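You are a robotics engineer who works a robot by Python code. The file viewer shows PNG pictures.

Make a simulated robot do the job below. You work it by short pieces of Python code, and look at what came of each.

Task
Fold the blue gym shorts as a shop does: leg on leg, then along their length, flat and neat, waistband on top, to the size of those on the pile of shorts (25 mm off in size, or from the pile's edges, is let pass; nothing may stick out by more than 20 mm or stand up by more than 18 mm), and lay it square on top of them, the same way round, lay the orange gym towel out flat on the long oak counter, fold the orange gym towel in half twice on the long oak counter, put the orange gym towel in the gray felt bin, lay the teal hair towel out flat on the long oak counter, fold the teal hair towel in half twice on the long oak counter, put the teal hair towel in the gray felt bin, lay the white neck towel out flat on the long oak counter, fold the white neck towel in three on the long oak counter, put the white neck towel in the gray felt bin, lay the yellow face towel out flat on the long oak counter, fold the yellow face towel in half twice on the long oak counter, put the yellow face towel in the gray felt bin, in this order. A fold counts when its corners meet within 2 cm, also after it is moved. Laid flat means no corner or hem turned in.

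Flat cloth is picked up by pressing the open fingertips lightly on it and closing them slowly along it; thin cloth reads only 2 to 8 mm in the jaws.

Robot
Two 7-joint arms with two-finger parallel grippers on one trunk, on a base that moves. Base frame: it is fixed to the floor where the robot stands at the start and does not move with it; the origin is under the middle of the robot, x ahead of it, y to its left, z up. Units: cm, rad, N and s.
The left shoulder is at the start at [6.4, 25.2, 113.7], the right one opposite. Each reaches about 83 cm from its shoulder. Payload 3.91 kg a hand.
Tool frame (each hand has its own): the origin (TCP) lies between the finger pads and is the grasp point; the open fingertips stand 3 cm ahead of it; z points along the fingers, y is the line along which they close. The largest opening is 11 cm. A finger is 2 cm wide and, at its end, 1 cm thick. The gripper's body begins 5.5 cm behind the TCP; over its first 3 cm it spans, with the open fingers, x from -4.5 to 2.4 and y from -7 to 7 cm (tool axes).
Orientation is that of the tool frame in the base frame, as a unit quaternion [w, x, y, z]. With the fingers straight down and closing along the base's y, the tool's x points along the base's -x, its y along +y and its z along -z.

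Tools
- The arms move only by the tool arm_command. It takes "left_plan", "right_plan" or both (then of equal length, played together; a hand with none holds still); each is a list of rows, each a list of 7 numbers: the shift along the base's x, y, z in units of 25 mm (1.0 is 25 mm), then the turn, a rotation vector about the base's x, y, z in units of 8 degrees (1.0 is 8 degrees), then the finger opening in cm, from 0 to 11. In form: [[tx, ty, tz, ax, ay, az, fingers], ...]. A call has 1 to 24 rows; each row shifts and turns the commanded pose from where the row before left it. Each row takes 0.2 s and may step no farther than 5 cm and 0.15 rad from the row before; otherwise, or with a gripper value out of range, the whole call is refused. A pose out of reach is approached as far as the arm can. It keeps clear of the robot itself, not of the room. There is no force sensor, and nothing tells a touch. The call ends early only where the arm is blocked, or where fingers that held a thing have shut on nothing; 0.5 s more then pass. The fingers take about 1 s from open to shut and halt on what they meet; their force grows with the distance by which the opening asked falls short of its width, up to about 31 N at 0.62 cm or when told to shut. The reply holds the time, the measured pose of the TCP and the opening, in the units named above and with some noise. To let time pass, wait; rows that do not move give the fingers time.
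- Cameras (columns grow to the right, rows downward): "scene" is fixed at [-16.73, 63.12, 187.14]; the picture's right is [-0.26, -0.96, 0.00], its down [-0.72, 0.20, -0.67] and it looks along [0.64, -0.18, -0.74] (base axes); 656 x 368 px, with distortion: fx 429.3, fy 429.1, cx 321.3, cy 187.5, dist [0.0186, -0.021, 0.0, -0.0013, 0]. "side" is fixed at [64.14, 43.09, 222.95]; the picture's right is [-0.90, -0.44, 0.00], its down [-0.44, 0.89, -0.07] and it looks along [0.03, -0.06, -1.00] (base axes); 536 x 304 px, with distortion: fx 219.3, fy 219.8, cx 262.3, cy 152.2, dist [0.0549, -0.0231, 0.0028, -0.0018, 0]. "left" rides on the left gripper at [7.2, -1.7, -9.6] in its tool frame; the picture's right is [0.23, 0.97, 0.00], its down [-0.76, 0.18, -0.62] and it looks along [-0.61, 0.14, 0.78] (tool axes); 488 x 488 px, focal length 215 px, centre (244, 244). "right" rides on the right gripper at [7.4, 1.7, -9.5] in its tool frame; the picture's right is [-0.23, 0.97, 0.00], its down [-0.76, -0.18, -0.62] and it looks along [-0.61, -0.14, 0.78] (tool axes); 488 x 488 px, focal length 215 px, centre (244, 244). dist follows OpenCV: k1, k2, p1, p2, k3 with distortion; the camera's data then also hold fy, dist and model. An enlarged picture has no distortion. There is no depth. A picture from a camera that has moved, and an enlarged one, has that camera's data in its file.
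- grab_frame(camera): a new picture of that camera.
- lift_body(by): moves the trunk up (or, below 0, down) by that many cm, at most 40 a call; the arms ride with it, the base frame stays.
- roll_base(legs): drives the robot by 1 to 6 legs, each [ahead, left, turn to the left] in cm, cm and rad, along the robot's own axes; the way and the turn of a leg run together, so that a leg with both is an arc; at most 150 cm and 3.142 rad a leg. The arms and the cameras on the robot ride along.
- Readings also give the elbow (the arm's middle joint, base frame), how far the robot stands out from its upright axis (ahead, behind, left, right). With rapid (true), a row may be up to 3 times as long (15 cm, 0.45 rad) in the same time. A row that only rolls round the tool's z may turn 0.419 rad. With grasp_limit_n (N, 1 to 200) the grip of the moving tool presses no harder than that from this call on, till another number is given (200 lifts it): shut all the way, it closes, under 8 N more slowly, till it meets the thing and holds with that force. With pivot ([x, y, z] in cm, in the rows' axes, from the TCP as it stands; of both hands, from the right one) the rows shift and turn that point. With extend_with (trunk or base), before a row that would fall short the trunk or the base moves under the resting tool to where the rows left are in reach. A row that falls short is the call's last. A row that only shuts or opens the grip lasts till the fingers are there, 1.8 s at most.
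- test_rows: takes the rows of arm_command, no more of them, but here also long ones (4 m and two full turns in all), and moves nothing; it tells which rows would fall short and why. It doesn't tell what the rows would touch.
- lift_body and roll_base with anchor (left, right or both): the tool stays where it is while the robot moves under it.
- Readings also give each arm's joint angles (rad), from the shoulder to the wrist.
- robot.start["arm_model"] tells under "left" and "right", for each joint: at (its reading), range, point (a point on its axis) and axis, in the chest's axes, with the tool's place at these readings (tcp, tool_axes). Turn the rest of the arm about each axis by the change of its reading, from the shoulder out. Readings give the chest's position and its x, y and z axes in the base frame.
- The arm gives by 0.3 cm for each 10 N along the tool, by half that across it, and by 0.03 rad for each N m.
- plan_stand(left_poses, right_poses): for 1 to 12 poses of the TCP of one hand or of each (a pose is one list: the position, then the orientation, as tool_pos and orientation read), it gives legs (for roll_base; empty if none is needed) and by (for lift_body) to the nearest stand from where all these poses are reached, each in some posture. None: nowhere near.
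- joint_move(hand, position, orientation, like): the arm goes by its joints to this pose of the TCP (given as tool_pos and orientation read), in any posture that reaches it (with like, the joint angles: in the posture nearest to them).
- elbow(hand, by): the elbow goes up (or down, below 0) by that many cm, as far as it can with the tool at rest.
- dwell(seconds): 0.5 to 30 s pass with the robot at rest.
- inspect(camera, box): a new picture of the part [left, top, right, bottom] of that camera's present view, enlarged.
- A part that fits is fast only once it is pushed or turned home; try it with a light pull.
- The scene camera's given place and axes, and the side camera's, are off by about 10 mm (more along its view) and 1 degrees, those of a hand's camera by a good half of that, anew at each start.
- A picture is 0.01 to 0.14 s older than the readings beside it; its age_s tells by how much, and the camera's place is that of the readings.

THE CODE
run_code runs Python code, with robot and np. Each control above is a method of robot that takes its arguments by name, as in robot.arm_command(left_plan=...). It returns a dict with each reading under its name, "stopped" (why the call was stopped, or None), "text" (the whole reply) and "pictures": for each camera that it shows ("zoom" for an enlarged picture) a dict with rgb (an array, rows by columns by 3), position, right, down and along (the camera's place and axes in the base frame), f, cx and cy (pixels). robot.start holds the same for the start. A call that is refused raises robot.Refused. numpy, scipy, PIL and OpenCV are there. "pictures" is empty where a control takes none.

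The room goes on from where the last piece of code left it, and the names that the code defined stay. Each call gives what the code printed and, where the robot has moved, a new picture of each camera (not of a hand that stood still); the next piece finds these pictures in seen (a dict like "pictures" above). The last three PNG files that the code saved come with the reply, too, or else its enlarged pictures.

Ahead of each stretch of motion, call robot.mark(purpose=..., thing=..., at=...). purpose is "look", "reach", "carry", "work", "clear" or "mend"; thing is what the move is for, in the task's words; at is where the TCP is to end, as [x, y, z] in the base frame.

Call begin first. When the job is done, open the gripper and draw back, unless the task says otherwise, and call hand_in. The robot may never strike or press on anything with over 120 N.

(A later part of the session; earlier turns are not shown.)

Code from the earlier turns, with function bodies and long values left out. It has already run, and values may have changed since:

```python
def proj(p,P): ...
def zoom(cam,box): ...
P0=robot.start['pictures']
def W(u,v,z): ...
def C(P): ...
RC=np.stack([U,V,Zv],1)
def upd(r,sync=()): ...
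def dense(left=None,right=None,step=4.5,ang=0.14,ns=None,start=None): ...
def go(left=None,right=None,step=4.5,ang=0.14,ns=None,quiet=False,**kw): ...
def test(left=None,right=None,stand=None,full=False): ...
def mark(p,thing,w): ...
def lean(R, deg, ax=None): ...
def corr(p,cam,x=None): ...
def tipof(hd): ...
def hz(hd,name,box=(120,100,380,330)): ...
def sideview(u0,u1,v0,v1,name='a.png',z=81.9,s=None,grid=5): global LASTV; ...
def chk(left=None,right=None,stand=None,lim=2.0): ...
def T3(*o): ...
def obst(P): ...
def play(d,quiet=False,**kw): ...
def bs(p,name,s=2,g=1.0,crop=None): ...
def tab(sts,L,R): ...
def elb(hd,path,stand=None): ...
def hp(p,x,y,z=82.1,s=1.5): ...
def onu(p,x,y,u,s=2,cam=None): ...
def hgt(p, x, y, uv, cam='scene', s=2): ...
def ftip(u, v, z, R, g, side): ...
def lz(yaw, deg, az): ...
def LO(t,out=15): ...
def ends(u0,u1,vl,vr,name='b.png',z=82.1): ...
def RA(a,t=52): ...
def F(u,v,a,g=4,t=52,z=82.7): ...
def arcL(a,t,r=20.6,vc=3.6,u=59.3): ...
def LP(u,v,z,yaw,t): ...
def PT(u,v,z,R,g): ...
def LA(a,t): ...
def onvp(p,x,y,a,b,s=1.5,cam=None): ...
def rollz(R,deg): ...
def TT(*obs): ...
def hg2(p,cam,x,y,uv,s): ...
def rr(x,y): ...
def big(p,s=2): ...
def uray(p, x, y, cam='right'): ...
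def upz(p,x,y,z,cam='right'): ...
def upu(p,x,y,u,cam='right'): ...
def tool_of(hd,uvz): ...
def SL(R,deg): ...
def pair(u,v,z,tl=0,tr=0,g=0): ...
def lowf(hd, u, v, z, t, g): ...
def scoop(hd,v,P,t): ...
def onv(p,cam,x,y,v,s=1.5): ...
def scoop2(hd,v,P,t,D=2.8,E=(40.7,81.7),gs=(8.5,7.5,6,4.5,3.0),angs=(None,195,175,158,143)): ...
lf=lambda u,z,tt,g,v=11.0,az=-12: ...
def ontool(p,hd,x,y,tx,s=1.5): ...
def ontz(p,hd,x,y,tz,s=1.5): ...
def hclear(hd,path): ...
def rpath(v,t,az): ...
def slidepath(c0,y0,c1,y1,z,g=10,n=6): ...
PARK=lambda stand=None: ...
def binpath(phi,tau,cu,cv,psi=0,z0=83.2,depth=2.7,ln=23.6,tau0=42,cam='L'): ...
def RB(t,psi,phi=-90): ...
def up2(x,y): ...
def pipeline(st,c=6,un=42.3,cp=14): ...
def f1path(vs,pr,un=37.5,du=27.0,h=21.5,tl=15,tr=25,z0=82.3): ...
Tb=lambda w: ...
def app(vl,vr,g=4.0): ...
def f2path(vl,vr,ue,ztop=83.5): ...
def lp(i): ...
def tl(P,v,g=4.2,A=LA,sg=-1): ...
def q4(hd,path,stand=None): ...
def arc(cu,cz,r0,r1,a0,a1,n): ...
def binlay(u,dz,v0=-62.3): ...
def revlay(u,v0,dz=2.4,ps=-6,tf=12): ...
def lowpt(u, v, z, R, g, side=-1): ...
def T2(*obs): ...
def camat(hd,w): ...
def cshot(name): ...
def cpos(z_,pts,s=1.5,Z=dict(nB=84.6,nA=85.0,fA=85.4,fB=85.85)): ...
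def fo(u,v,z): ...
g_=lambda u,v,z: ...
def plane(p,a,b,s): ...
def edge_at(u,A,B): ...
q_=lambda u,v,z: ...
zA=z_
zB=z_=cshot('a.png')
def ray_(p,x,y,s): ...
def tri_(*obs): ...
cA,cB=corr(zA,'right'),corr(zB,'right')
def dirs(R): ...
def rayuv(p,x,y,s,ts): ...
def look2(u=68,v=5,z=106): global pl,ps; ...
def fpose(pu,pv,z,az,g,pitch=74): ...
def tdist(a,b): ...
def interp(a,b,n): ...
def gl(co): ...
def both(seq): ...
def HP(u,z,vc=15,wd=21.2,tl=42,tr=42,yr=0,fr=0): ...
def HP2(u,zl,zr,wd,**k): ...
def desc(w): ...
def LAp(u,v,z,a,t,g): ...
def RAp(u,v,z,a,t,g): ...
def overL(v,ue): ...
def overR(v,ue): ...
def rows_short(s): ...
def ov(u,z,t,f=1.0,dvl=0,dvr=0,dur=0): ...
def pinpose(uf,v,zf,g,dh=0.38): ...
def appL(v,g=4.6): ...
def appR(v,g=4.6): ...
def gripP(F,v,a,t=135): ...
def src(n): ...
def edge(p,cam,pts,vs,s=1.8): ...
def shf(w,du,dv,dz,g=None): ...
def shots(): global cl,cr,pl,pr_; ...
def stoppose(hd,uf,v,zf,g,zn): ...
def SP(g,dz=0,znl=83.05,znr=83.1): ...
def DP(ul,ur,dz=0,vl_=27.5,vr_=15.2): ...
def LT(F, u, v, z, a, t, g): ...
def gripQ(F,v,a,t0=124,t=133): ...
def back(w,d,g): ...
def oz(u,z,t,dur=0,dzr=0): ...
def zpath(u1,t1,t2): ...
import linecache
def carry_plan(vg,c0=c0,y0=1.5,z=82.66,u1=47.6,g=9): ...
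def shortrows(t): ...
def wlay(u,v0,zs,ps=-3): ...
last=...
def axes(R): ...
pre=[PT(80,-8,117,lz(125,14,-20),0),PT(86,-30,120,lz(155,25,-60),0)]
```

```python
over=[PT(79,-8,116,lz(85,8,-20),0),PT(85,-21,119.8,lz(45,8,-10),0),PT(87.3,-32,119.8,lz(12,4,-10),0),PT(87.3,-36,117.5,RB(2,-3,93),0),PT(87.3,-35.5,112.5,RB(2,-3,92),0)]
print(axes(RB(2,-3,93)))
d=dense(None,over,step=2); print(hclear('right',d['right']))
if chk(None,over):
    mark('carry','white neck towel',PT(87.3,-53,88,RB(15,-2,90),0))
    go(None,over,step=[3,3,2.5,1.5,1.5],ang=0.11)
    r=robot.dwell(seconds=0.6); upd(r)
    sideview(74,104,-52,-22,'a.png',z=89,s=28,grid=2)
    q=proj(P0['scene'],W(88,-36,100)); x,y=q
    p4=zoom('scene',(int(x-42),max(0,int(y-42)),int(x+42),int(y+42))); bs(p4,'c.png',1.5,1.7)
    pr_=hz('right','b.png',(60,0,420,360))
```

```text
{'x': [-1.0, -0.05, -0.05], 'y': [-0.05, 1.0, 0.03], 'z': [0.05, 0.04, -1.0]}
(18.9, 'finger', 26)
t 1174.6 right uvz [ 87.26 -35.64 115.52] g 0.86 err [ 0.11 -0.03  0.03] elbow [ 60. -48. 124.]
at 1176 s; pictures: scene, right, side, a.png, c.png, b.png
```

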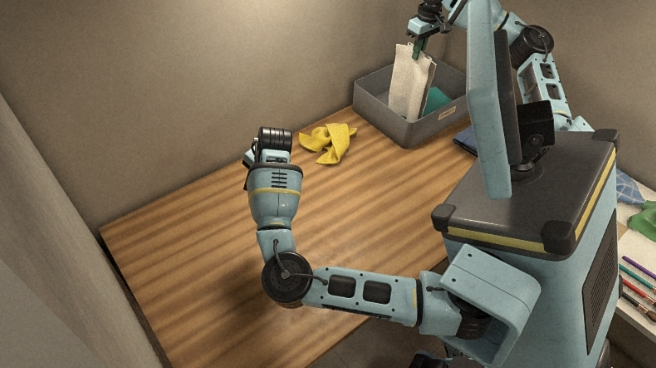

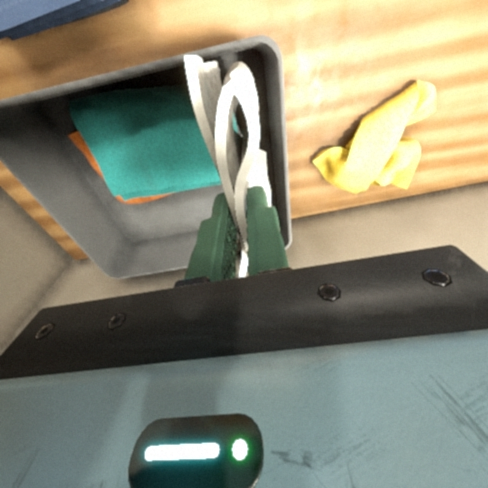

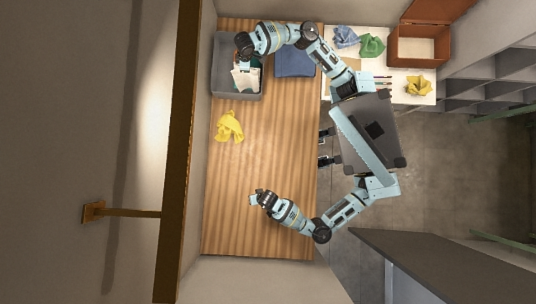

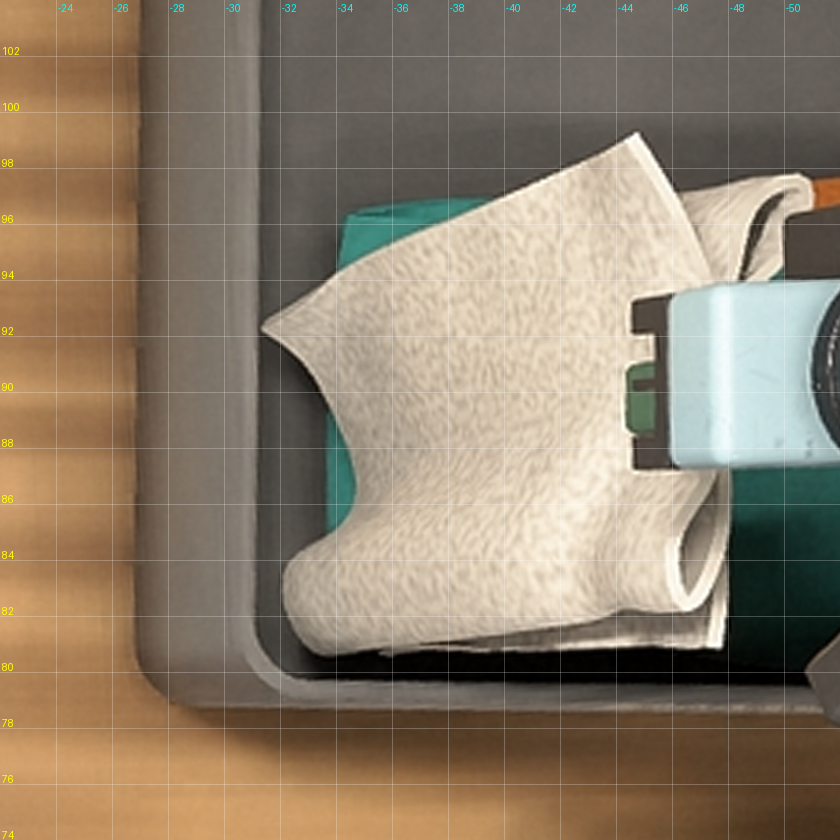

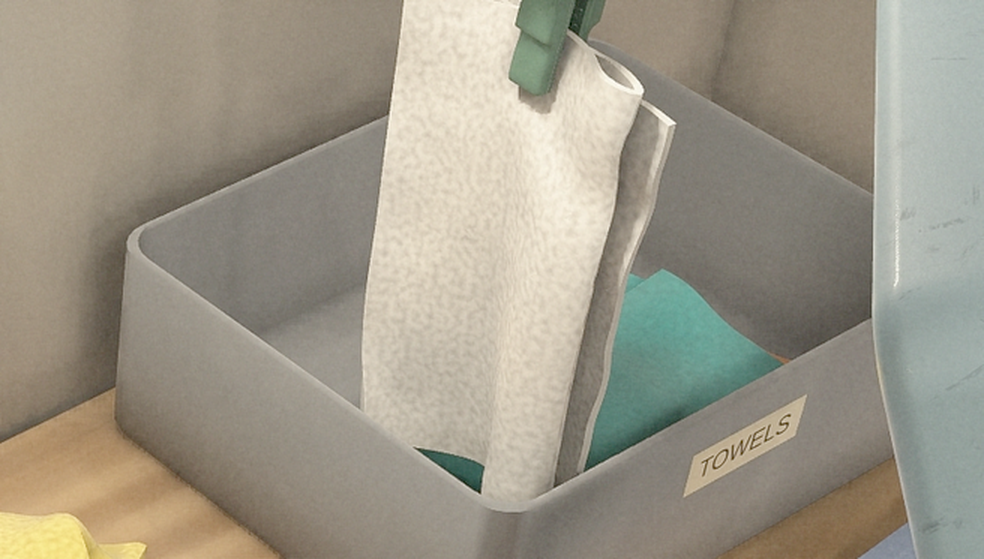

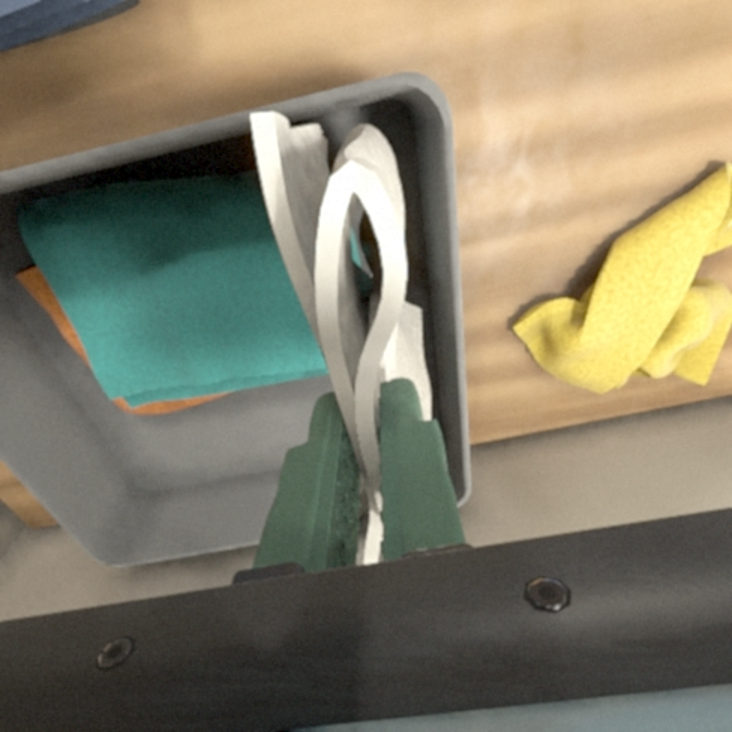

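```python
P=[PT(87.9,-32.3,111.8,RB(3,-3,92),0),PT(87.9,-31.8,109.5,RB(3,-3,92),0),PT(87.9,-31.8,107.0,RB(3,-3,92),0)]
if chk(None,P):
    go(None,P,step=[0.9,0.8,0.8],ang=0.11)
    sideview(74,104,-52,-22,'a.png',z=85,s=28,grid=2)
    p4=zoom('scene',(int(x-42),max(0,int(y-32)),int(x+42),int(y+42))); bs(p4,'c.png',1.5,1.7)
    pr_=hz('right','b.png',(120,0,380,260))
```

```text
t 1180.5 right uvz [ 87.76 -31.99 109.99] g 0.86 err [ 0.01 -0.03 -0.  ] elbow [ 61. -48. 122.]
at 1181 s; pictures: scene, right, side, a.png, c.png, b.png
```

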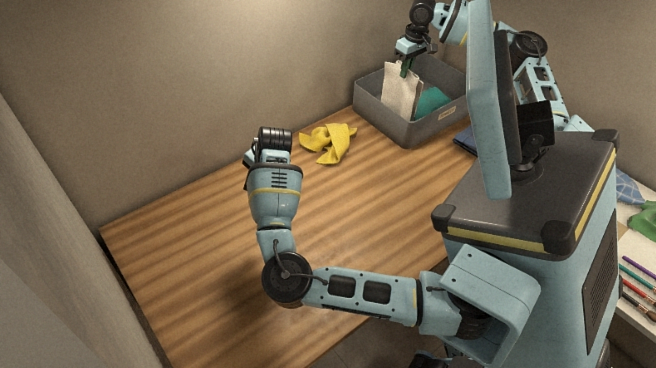

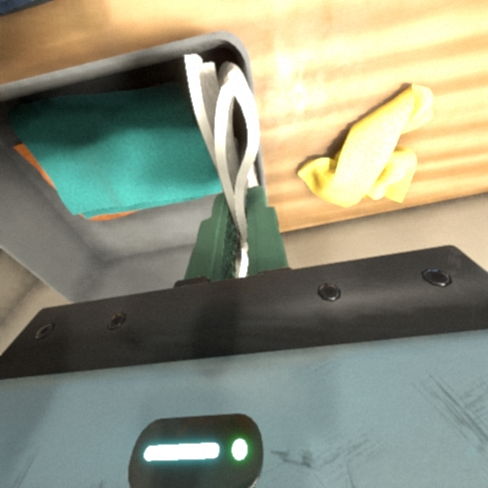

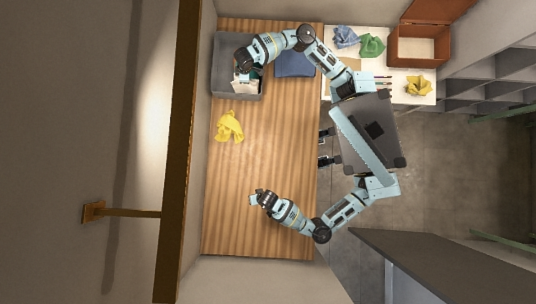

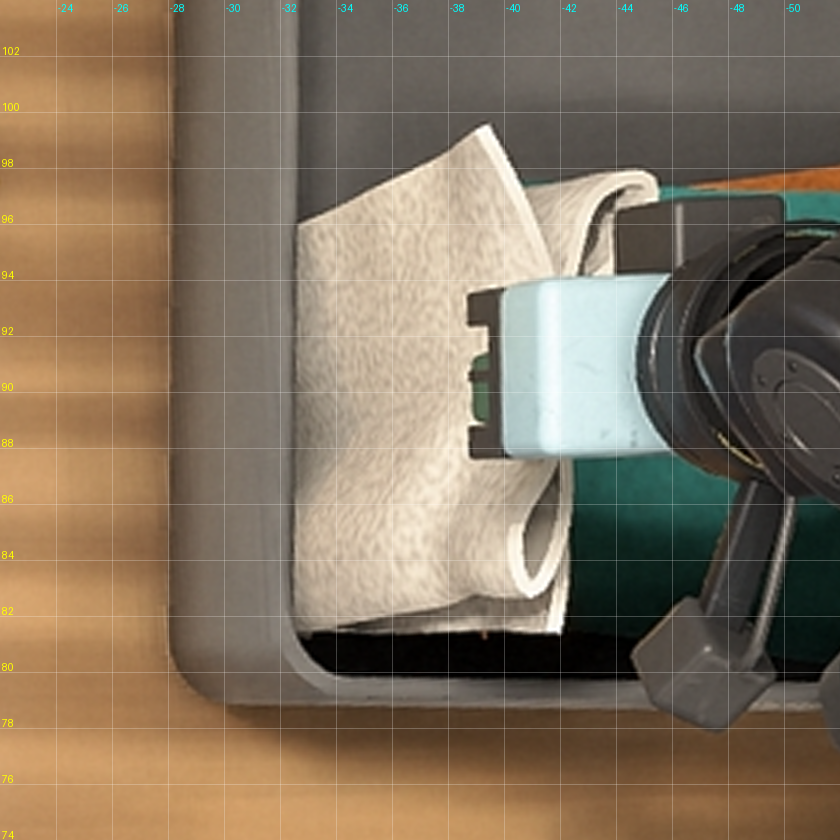

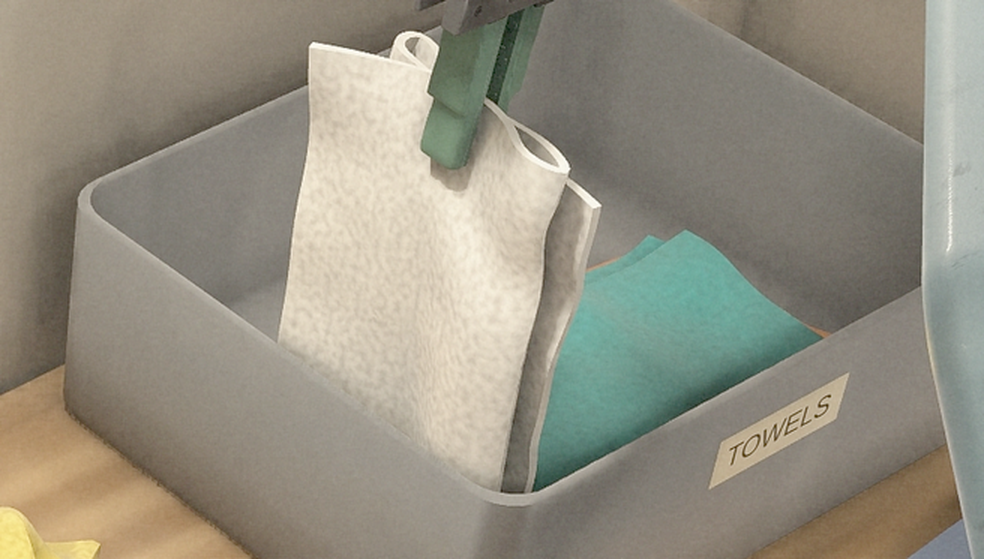

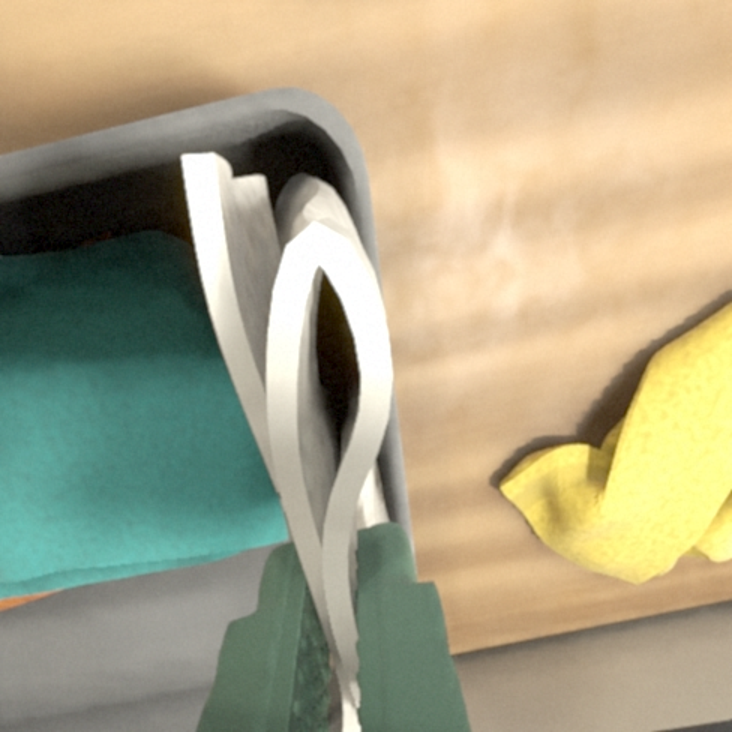

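```python
P=[PT(87.9,-33.2,106.1,RB(4,-3,92),0),PT(87.9,-36.5,105.2,RB(6,-3,92),0),PT(87.8,-40,102.7,RB(9,-3,91),0),PT(87.7,-47,96.0,RB(13,-3,90),0)]
if chk(None,P):
    go(None,P,step=[0.8,1.0,1.3,1.5],ang=0.11)
    sideview(74,104,-58,-26,'a.png',z=86,s=28,grid=2)
    p4=zoom('scene',(int(x-42),max(0,int(y-32)),int(x+42),int(y+42))); bs(p4,'c.png',1.5,1.7)
    pr_=hz('right','b.png',(150,20,470,340))
```

```text
t 1185.2 right uvz [ 87.56 -47.64  98.97] g 0.86 err [0.02 0.03 0.05] elbow [ 56. -54. 116.]
at 1186 s; pictures: scene, right, side, a.png, c.png, b.png
```

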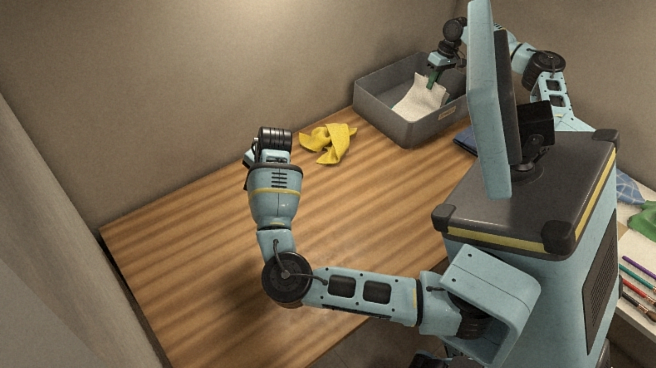

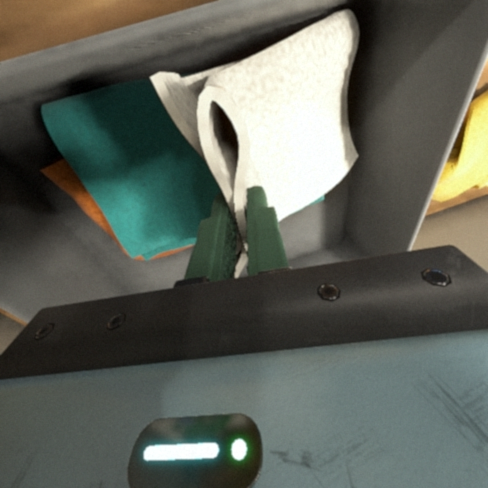

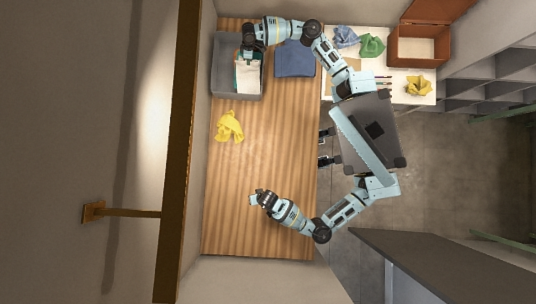

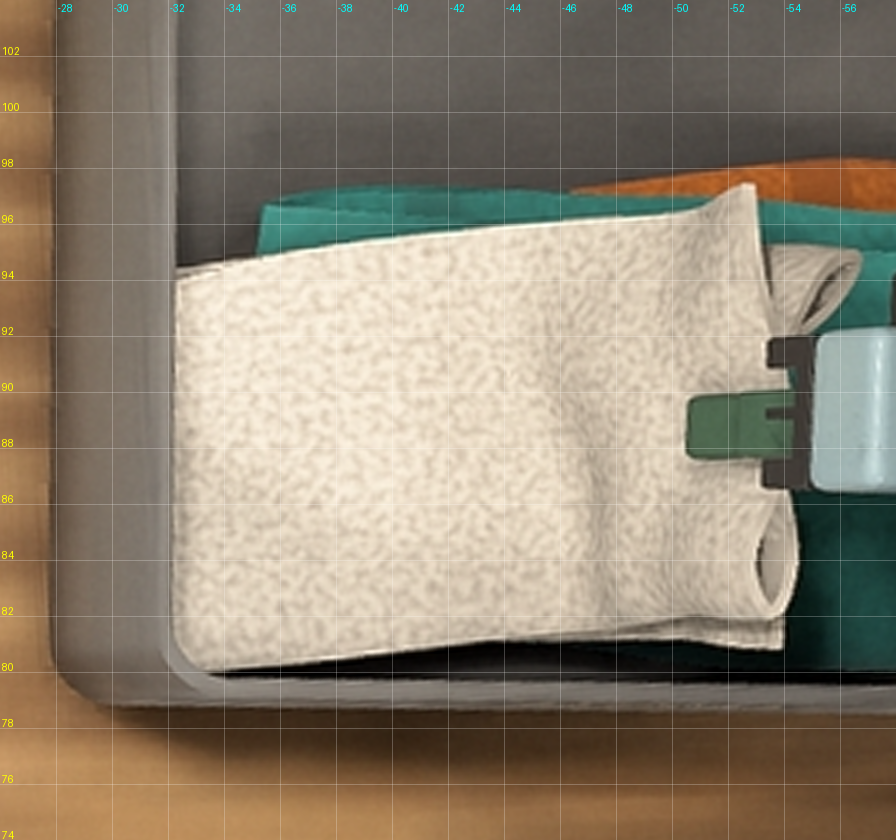

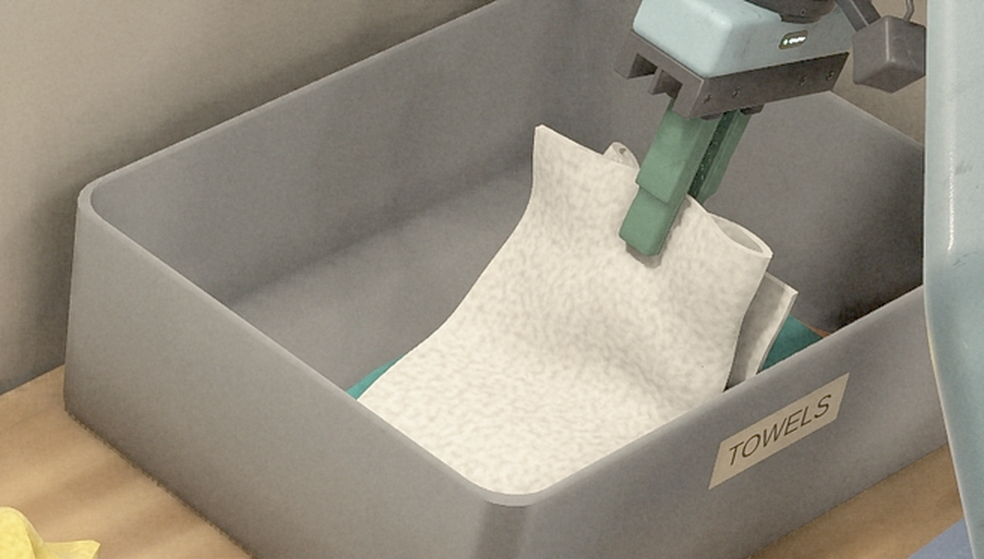

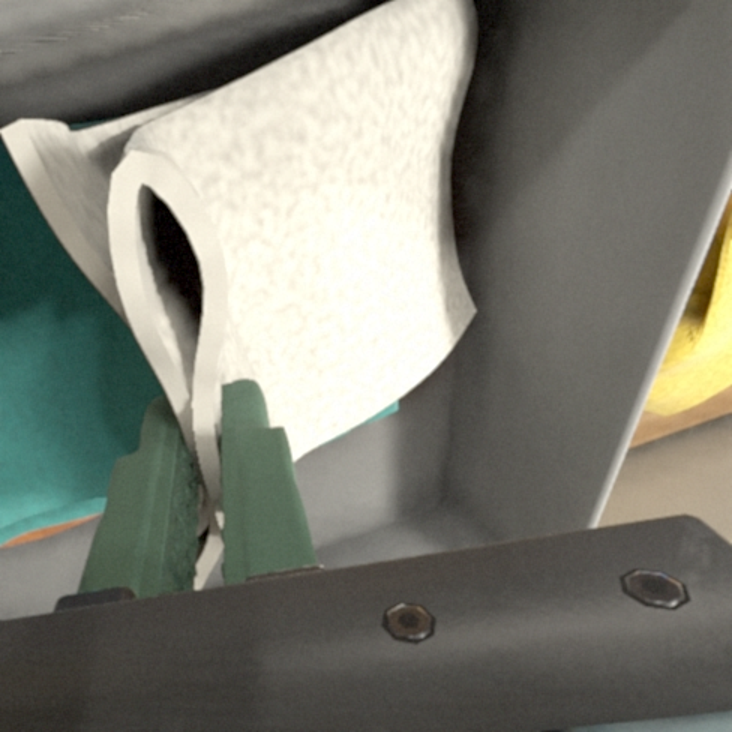

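```python
za=zoom('right',(300,0,390,90)); bs(za,'a.png',1.6,1.3)
zb=zoom('right',(305,115,395,205)); bs(zb,'b.png',1.6,1.3)
print(C(corr(za,'right')['position']))
sideview(88,100,-40,-28,'c.png',z=86,s=70,grid=1)
```

```text
[ 80.42131785 -48.08879191 107.76164025]
at 1186 s; pictures: a.png, b.png, c.png
```

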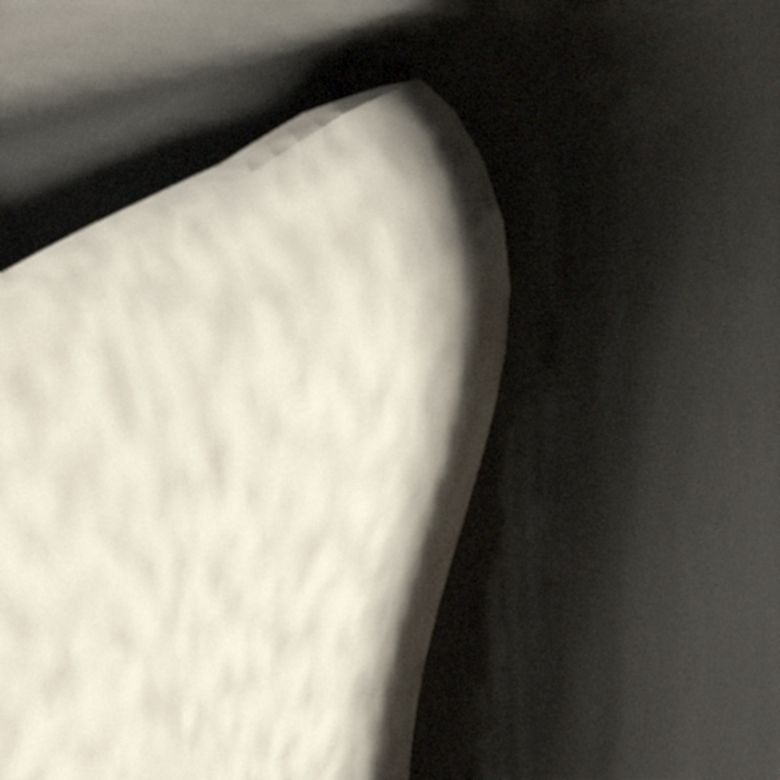

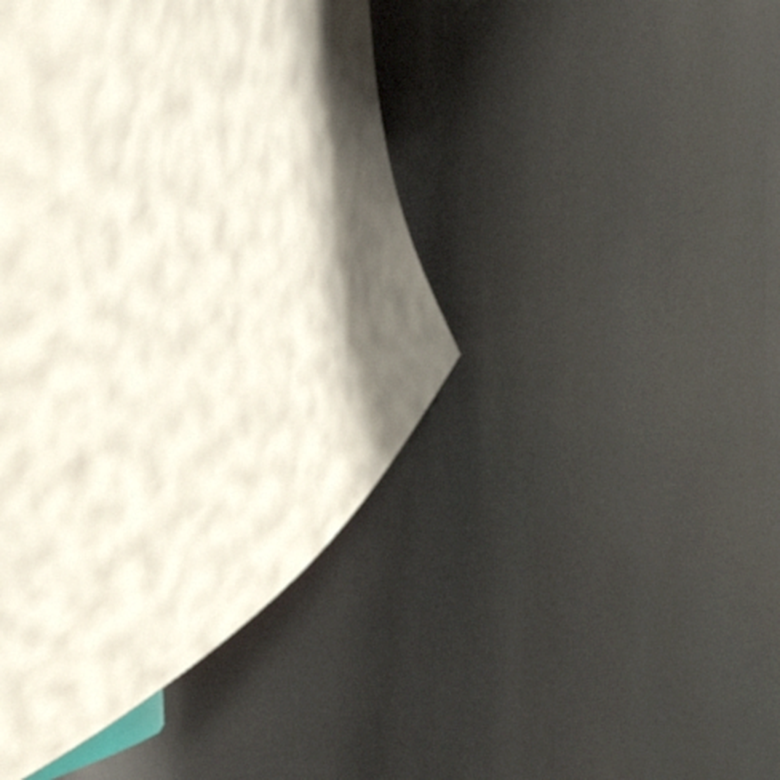

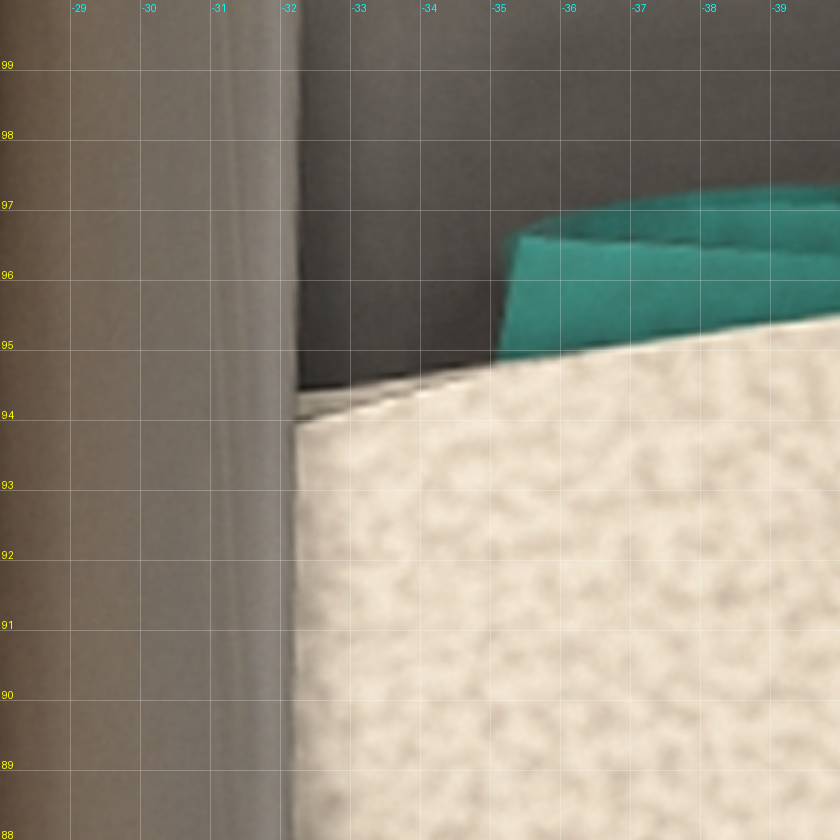

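```python
ca,cb=corr(za,'right'),corr(zb,'right')
for z in (84,85,86,87):
    print(z,'A',hp(ca,415,80,z,1.6).round(1),hp(ca,510,290,z,1.6).round(1),'mid',hp(ca,412,770,z,1.6).round(1),'corner',hp(cb,461,353,z,1.6).round(1),'teal',hp(cb,163,725,z,1.6).round(1))
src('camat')
for w in [PT(90,-27,101,lz(0,35,-30),0),PT(86,-26,100,lz(-20,35,-35),0),PT(88,-30,101,lz(-45,40,-40),0),PT(88,-27,101,lz(30,35,-30),0),PT(86,-26,100,lz(60,30,-35),0)]:
    print(camat('left',w),test([w])[:100])
```

```text
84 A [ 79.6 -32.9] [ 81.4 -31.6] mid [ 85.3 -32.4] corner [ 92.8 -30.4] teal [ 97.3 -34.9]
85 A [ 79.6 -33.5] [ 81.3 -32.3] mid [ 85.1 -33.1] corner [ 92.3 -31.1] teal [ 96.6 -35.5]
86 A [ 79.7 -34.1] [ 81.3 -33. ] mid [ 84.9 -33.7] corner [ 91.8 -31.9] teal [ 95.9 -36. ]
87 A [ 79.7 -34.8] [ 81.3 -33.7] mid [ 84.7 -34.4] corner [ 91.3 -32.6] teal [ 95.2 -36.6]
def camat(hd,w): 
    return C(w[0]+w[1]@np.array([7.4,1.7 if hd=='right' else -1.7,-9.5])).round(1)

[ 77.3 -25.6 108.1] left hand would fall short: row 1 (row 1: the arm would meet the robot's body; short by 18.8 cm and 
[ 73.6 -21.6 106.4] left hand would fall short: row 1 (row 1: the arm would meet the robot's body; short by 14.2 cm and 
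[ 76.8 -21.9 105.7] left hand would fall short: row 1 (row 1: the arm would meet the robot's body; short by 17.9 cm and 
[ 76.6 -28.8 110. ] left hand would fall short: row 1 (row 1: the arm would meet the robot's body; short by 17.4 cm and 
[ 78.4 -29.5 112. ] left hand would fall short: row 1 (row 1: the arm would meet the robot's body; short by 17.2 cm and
at 1186 s; pictures: scene, side
```

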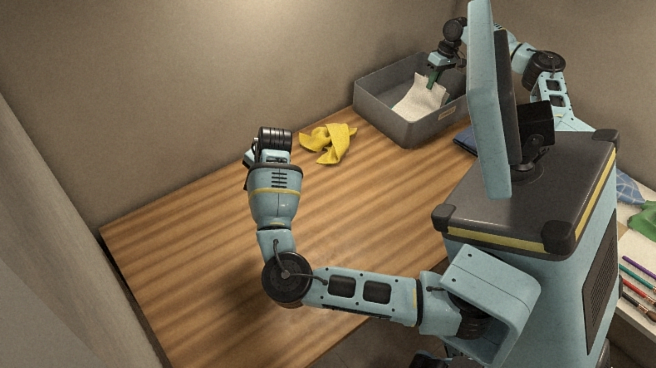

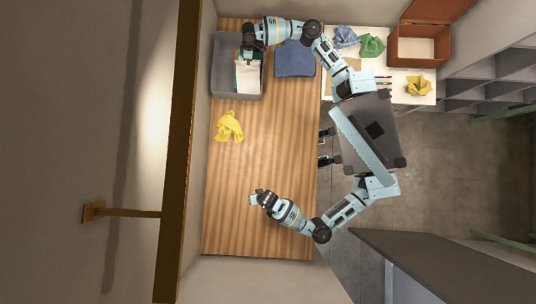

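```python
P=[PT(87.8,-47.6,98.2,RB(16,-3,90),0),PT(88.0,-49.8,97.8,RB(20,-3,90),0)]
if chk(None,P):
    go(None,P,step=[0.8,0.6],ang=0.11)
    sideview(74,104,-58,-26,'a.png',z=86,s=28,grid=2)
    zc=zoom('right',(200,0,420,220)); bs(zc,'b.png',1.8,1.2); cc=corr(zc,'right')
```

```text
t 1187.8 right uvz [ 87.84 -50.89 100.65] g 0.86 err [ 0.   -0.06  0.03] elbow [ 56. -54. 116.]
at 1188 s; pictures: scene, right, side, a.png, b.png
```

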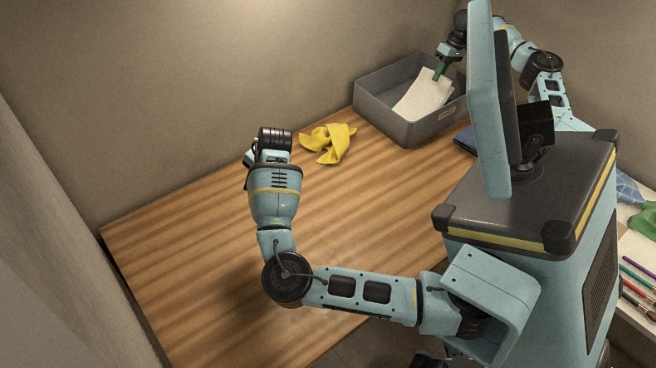

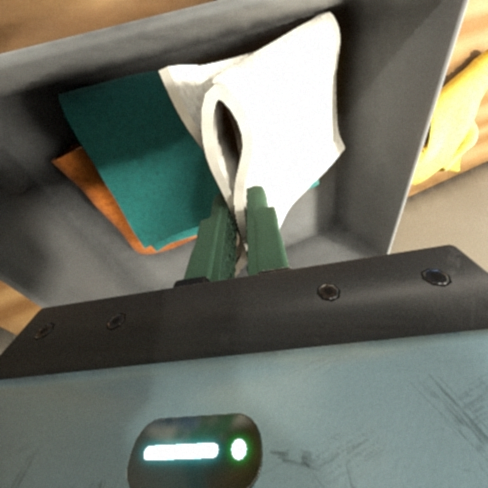

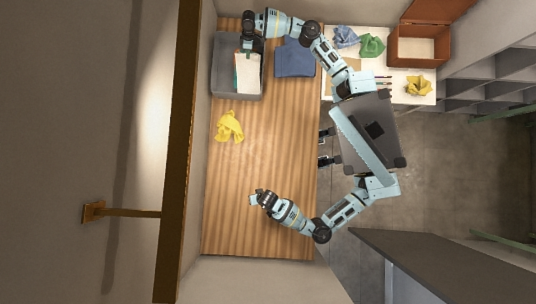

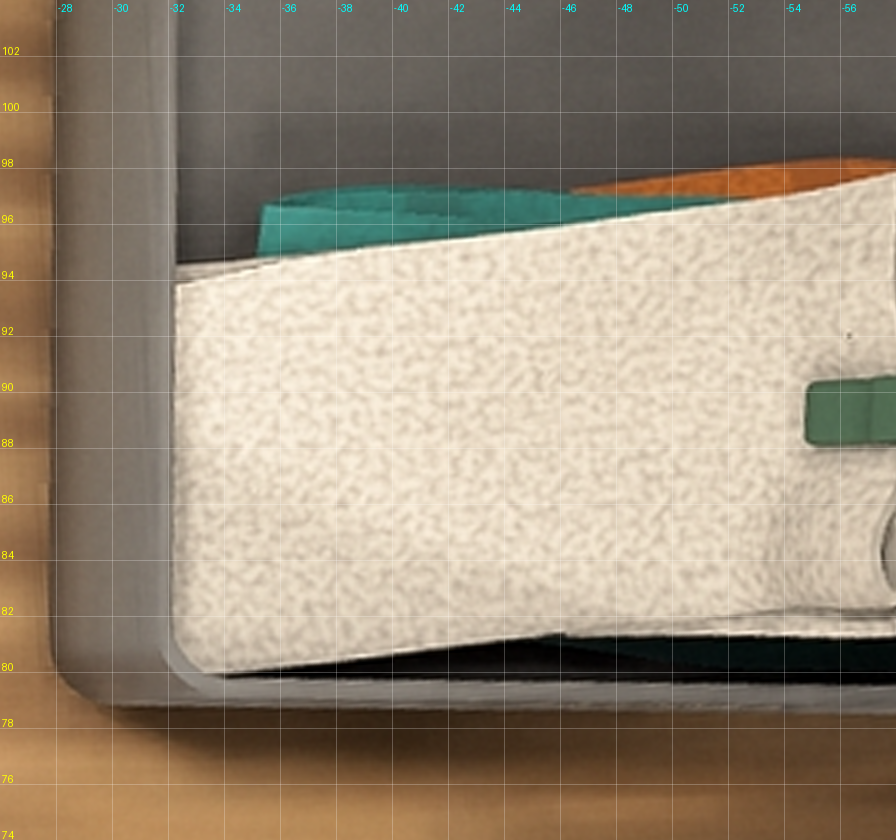

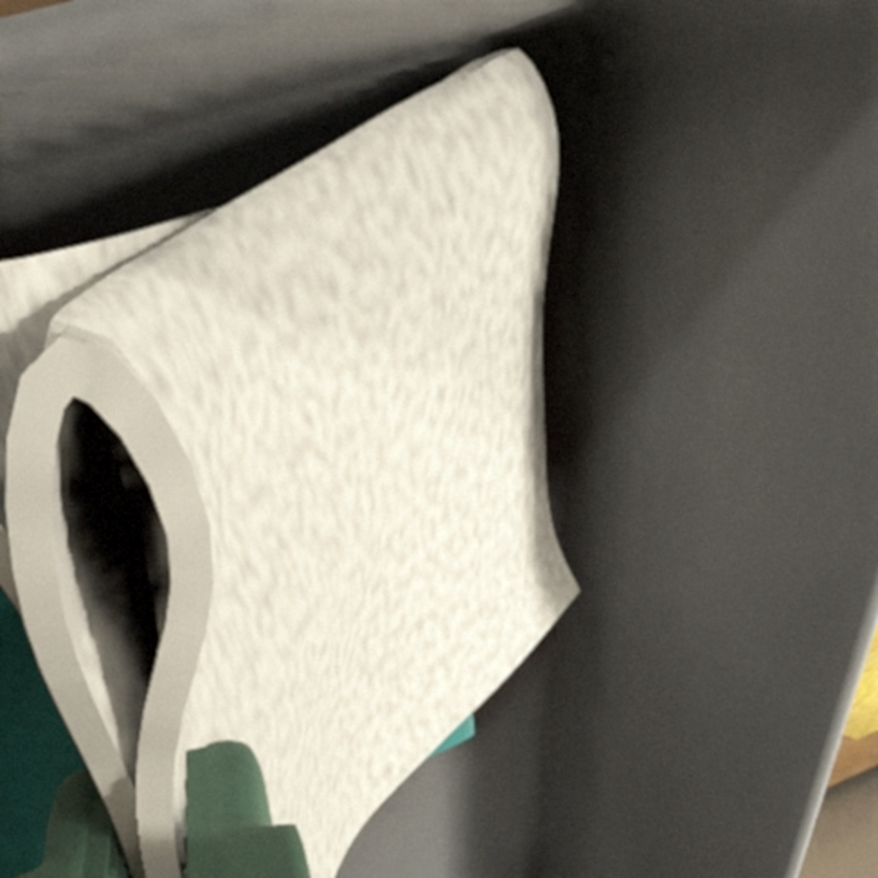

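```python
for z in (84,85,86):
    print(z,'A',hp(cc,517,48,z,1.8).round(1),hp(cc,560,150,z,1.8).round(1),'mid',hp(cc,543,350,z,1.8).round(1),'corner',hp(cc,580,591,z,1.8).round(1),'teal',hp(cc,474,737,z,1.8).round(1))
```

```text
84 A [ 79.5 -33.4] [ 81.6 -32. ] mid [ 85.9 -32.3] corner [ 93.4 -30.4] teal [ 97.4 -34.8]
85 A [ 79.6 -34.1] [ 81.6 -32.8] mid [ 85.7 -33.1] corner [ 92.9 -31.3] teal [ 96.7 -35.4]
86 A [ 79.6 -34.9] [ 81.6 -33.6] mid [ 85.5 -33.9] corner [ 92.4 -32.2] teal [ 96.  -36.1]
at 1188 s; pictures: none, as the robot has not moved
```

```python
P=[PT(88.0,-51.4,97.6,RB(22,-3,90),0)]
if chk(None,P):
    go(None,P,step=0.5,ang=0.11)
    zc=zoom('right',(200,0,420,220)); bs(zc,'b.png',1.8,1.2); cc=corr(zc,'right')
    sideview(74,104,-58,-26,'a.png',z=86,s=28,grid=2)
```

```text
t 1189.4 right uvz [ 87.78 -52.49 100.39] g 0.86 err [-0.06  0.04  0.01] elbow [ 57. -54. 116.]
at 1190 s; pictures: scene, right, side, b.png, a.png
```

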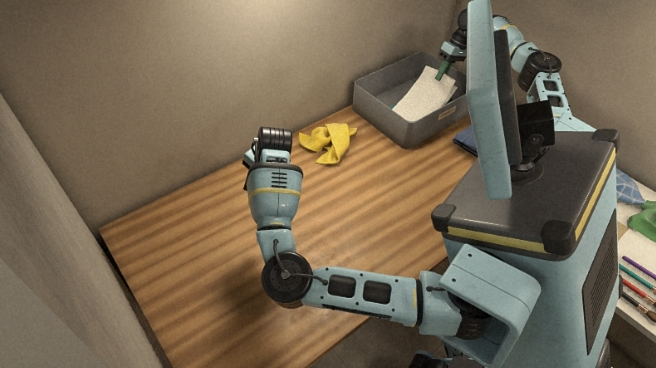

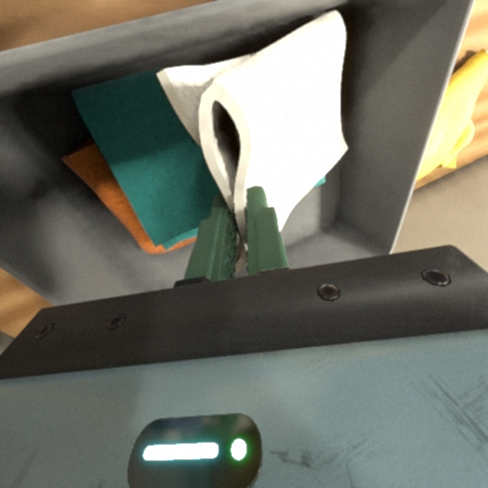

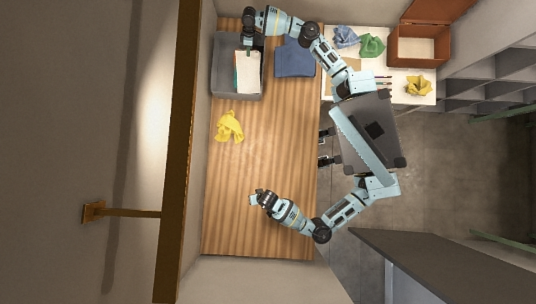

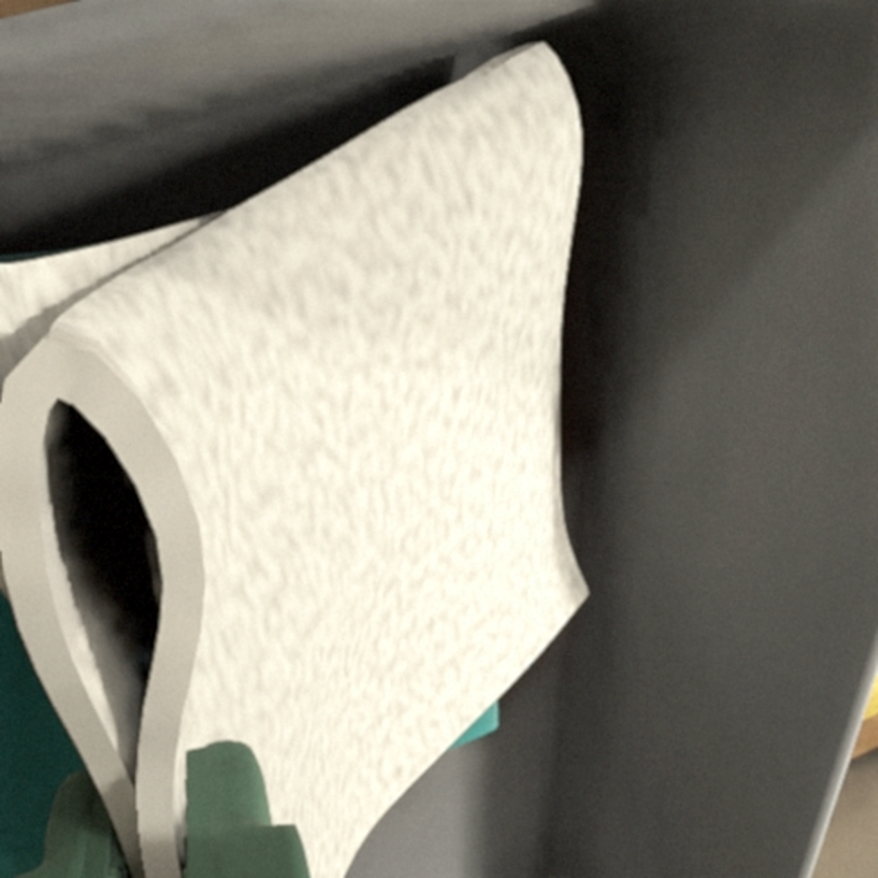

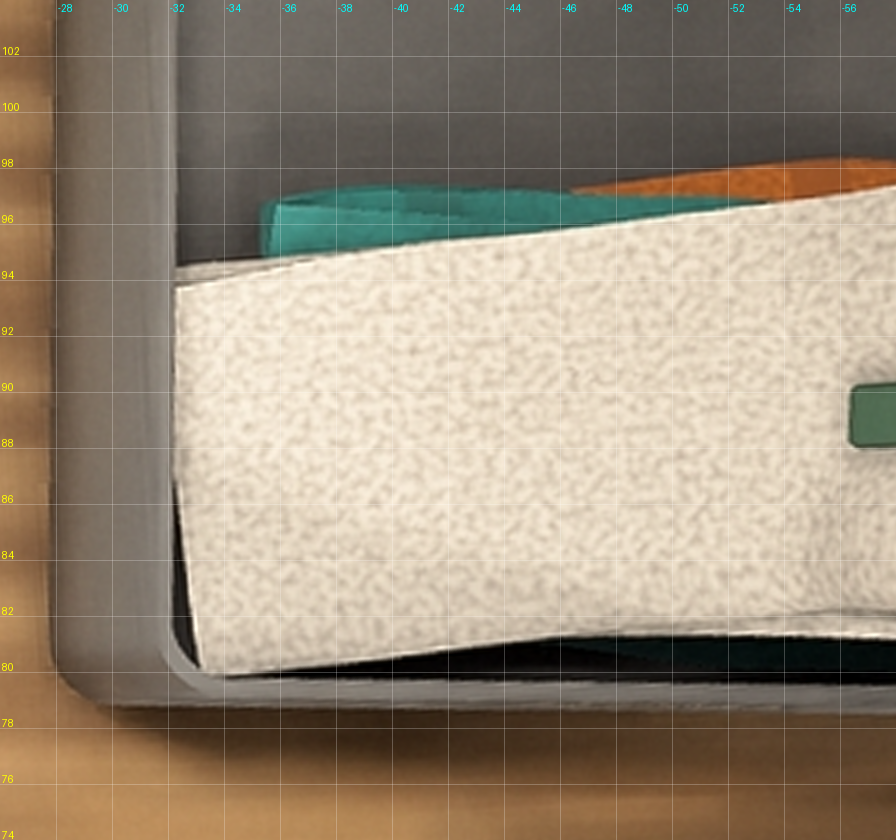

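```python
P=[PT(87.8,-52.0,94.3,RB(22,-3,90),0),PT(87.6,-53.2,90.8,RB(22,-3,90),0),PT(87.5,-53.9,88.7,RB(24,-3,90),0)]
print(hclear('right',dense(None,P,step=1)['right']))
if chk(None,P):
    go(None,P,step=1.0,ang=0.11)
    sideview(74,104,-64,-28,'a.png',z=87,s=26,grid=2)
    q=proj(P0['scene'],W(89,-52,88)); x,y=q
    p4=zoom('scene',(int(x-34),max(0,int(y-26)),int(x+30),int(y+22))); bs(p4,'c.png',1.5,1.5)
    pr_=hz('right','b.png',(60,0,448,388)); print(tipof('right'))
```

```text
(1.7, 'body', 10)
CLOSE {('right', 'bin'): (1.7, 'body', 4)}
t 1192.2 right uvz [ 87.31 -55.18  91.43] g 0.86 err [-0.04 -0.07 -0.01] elbow [ 57. -53. 113.]
[ 87.47 -53.98  88.64]
at 1192 s; pictures: scene, right, side, a.png, c.png, b.png
```

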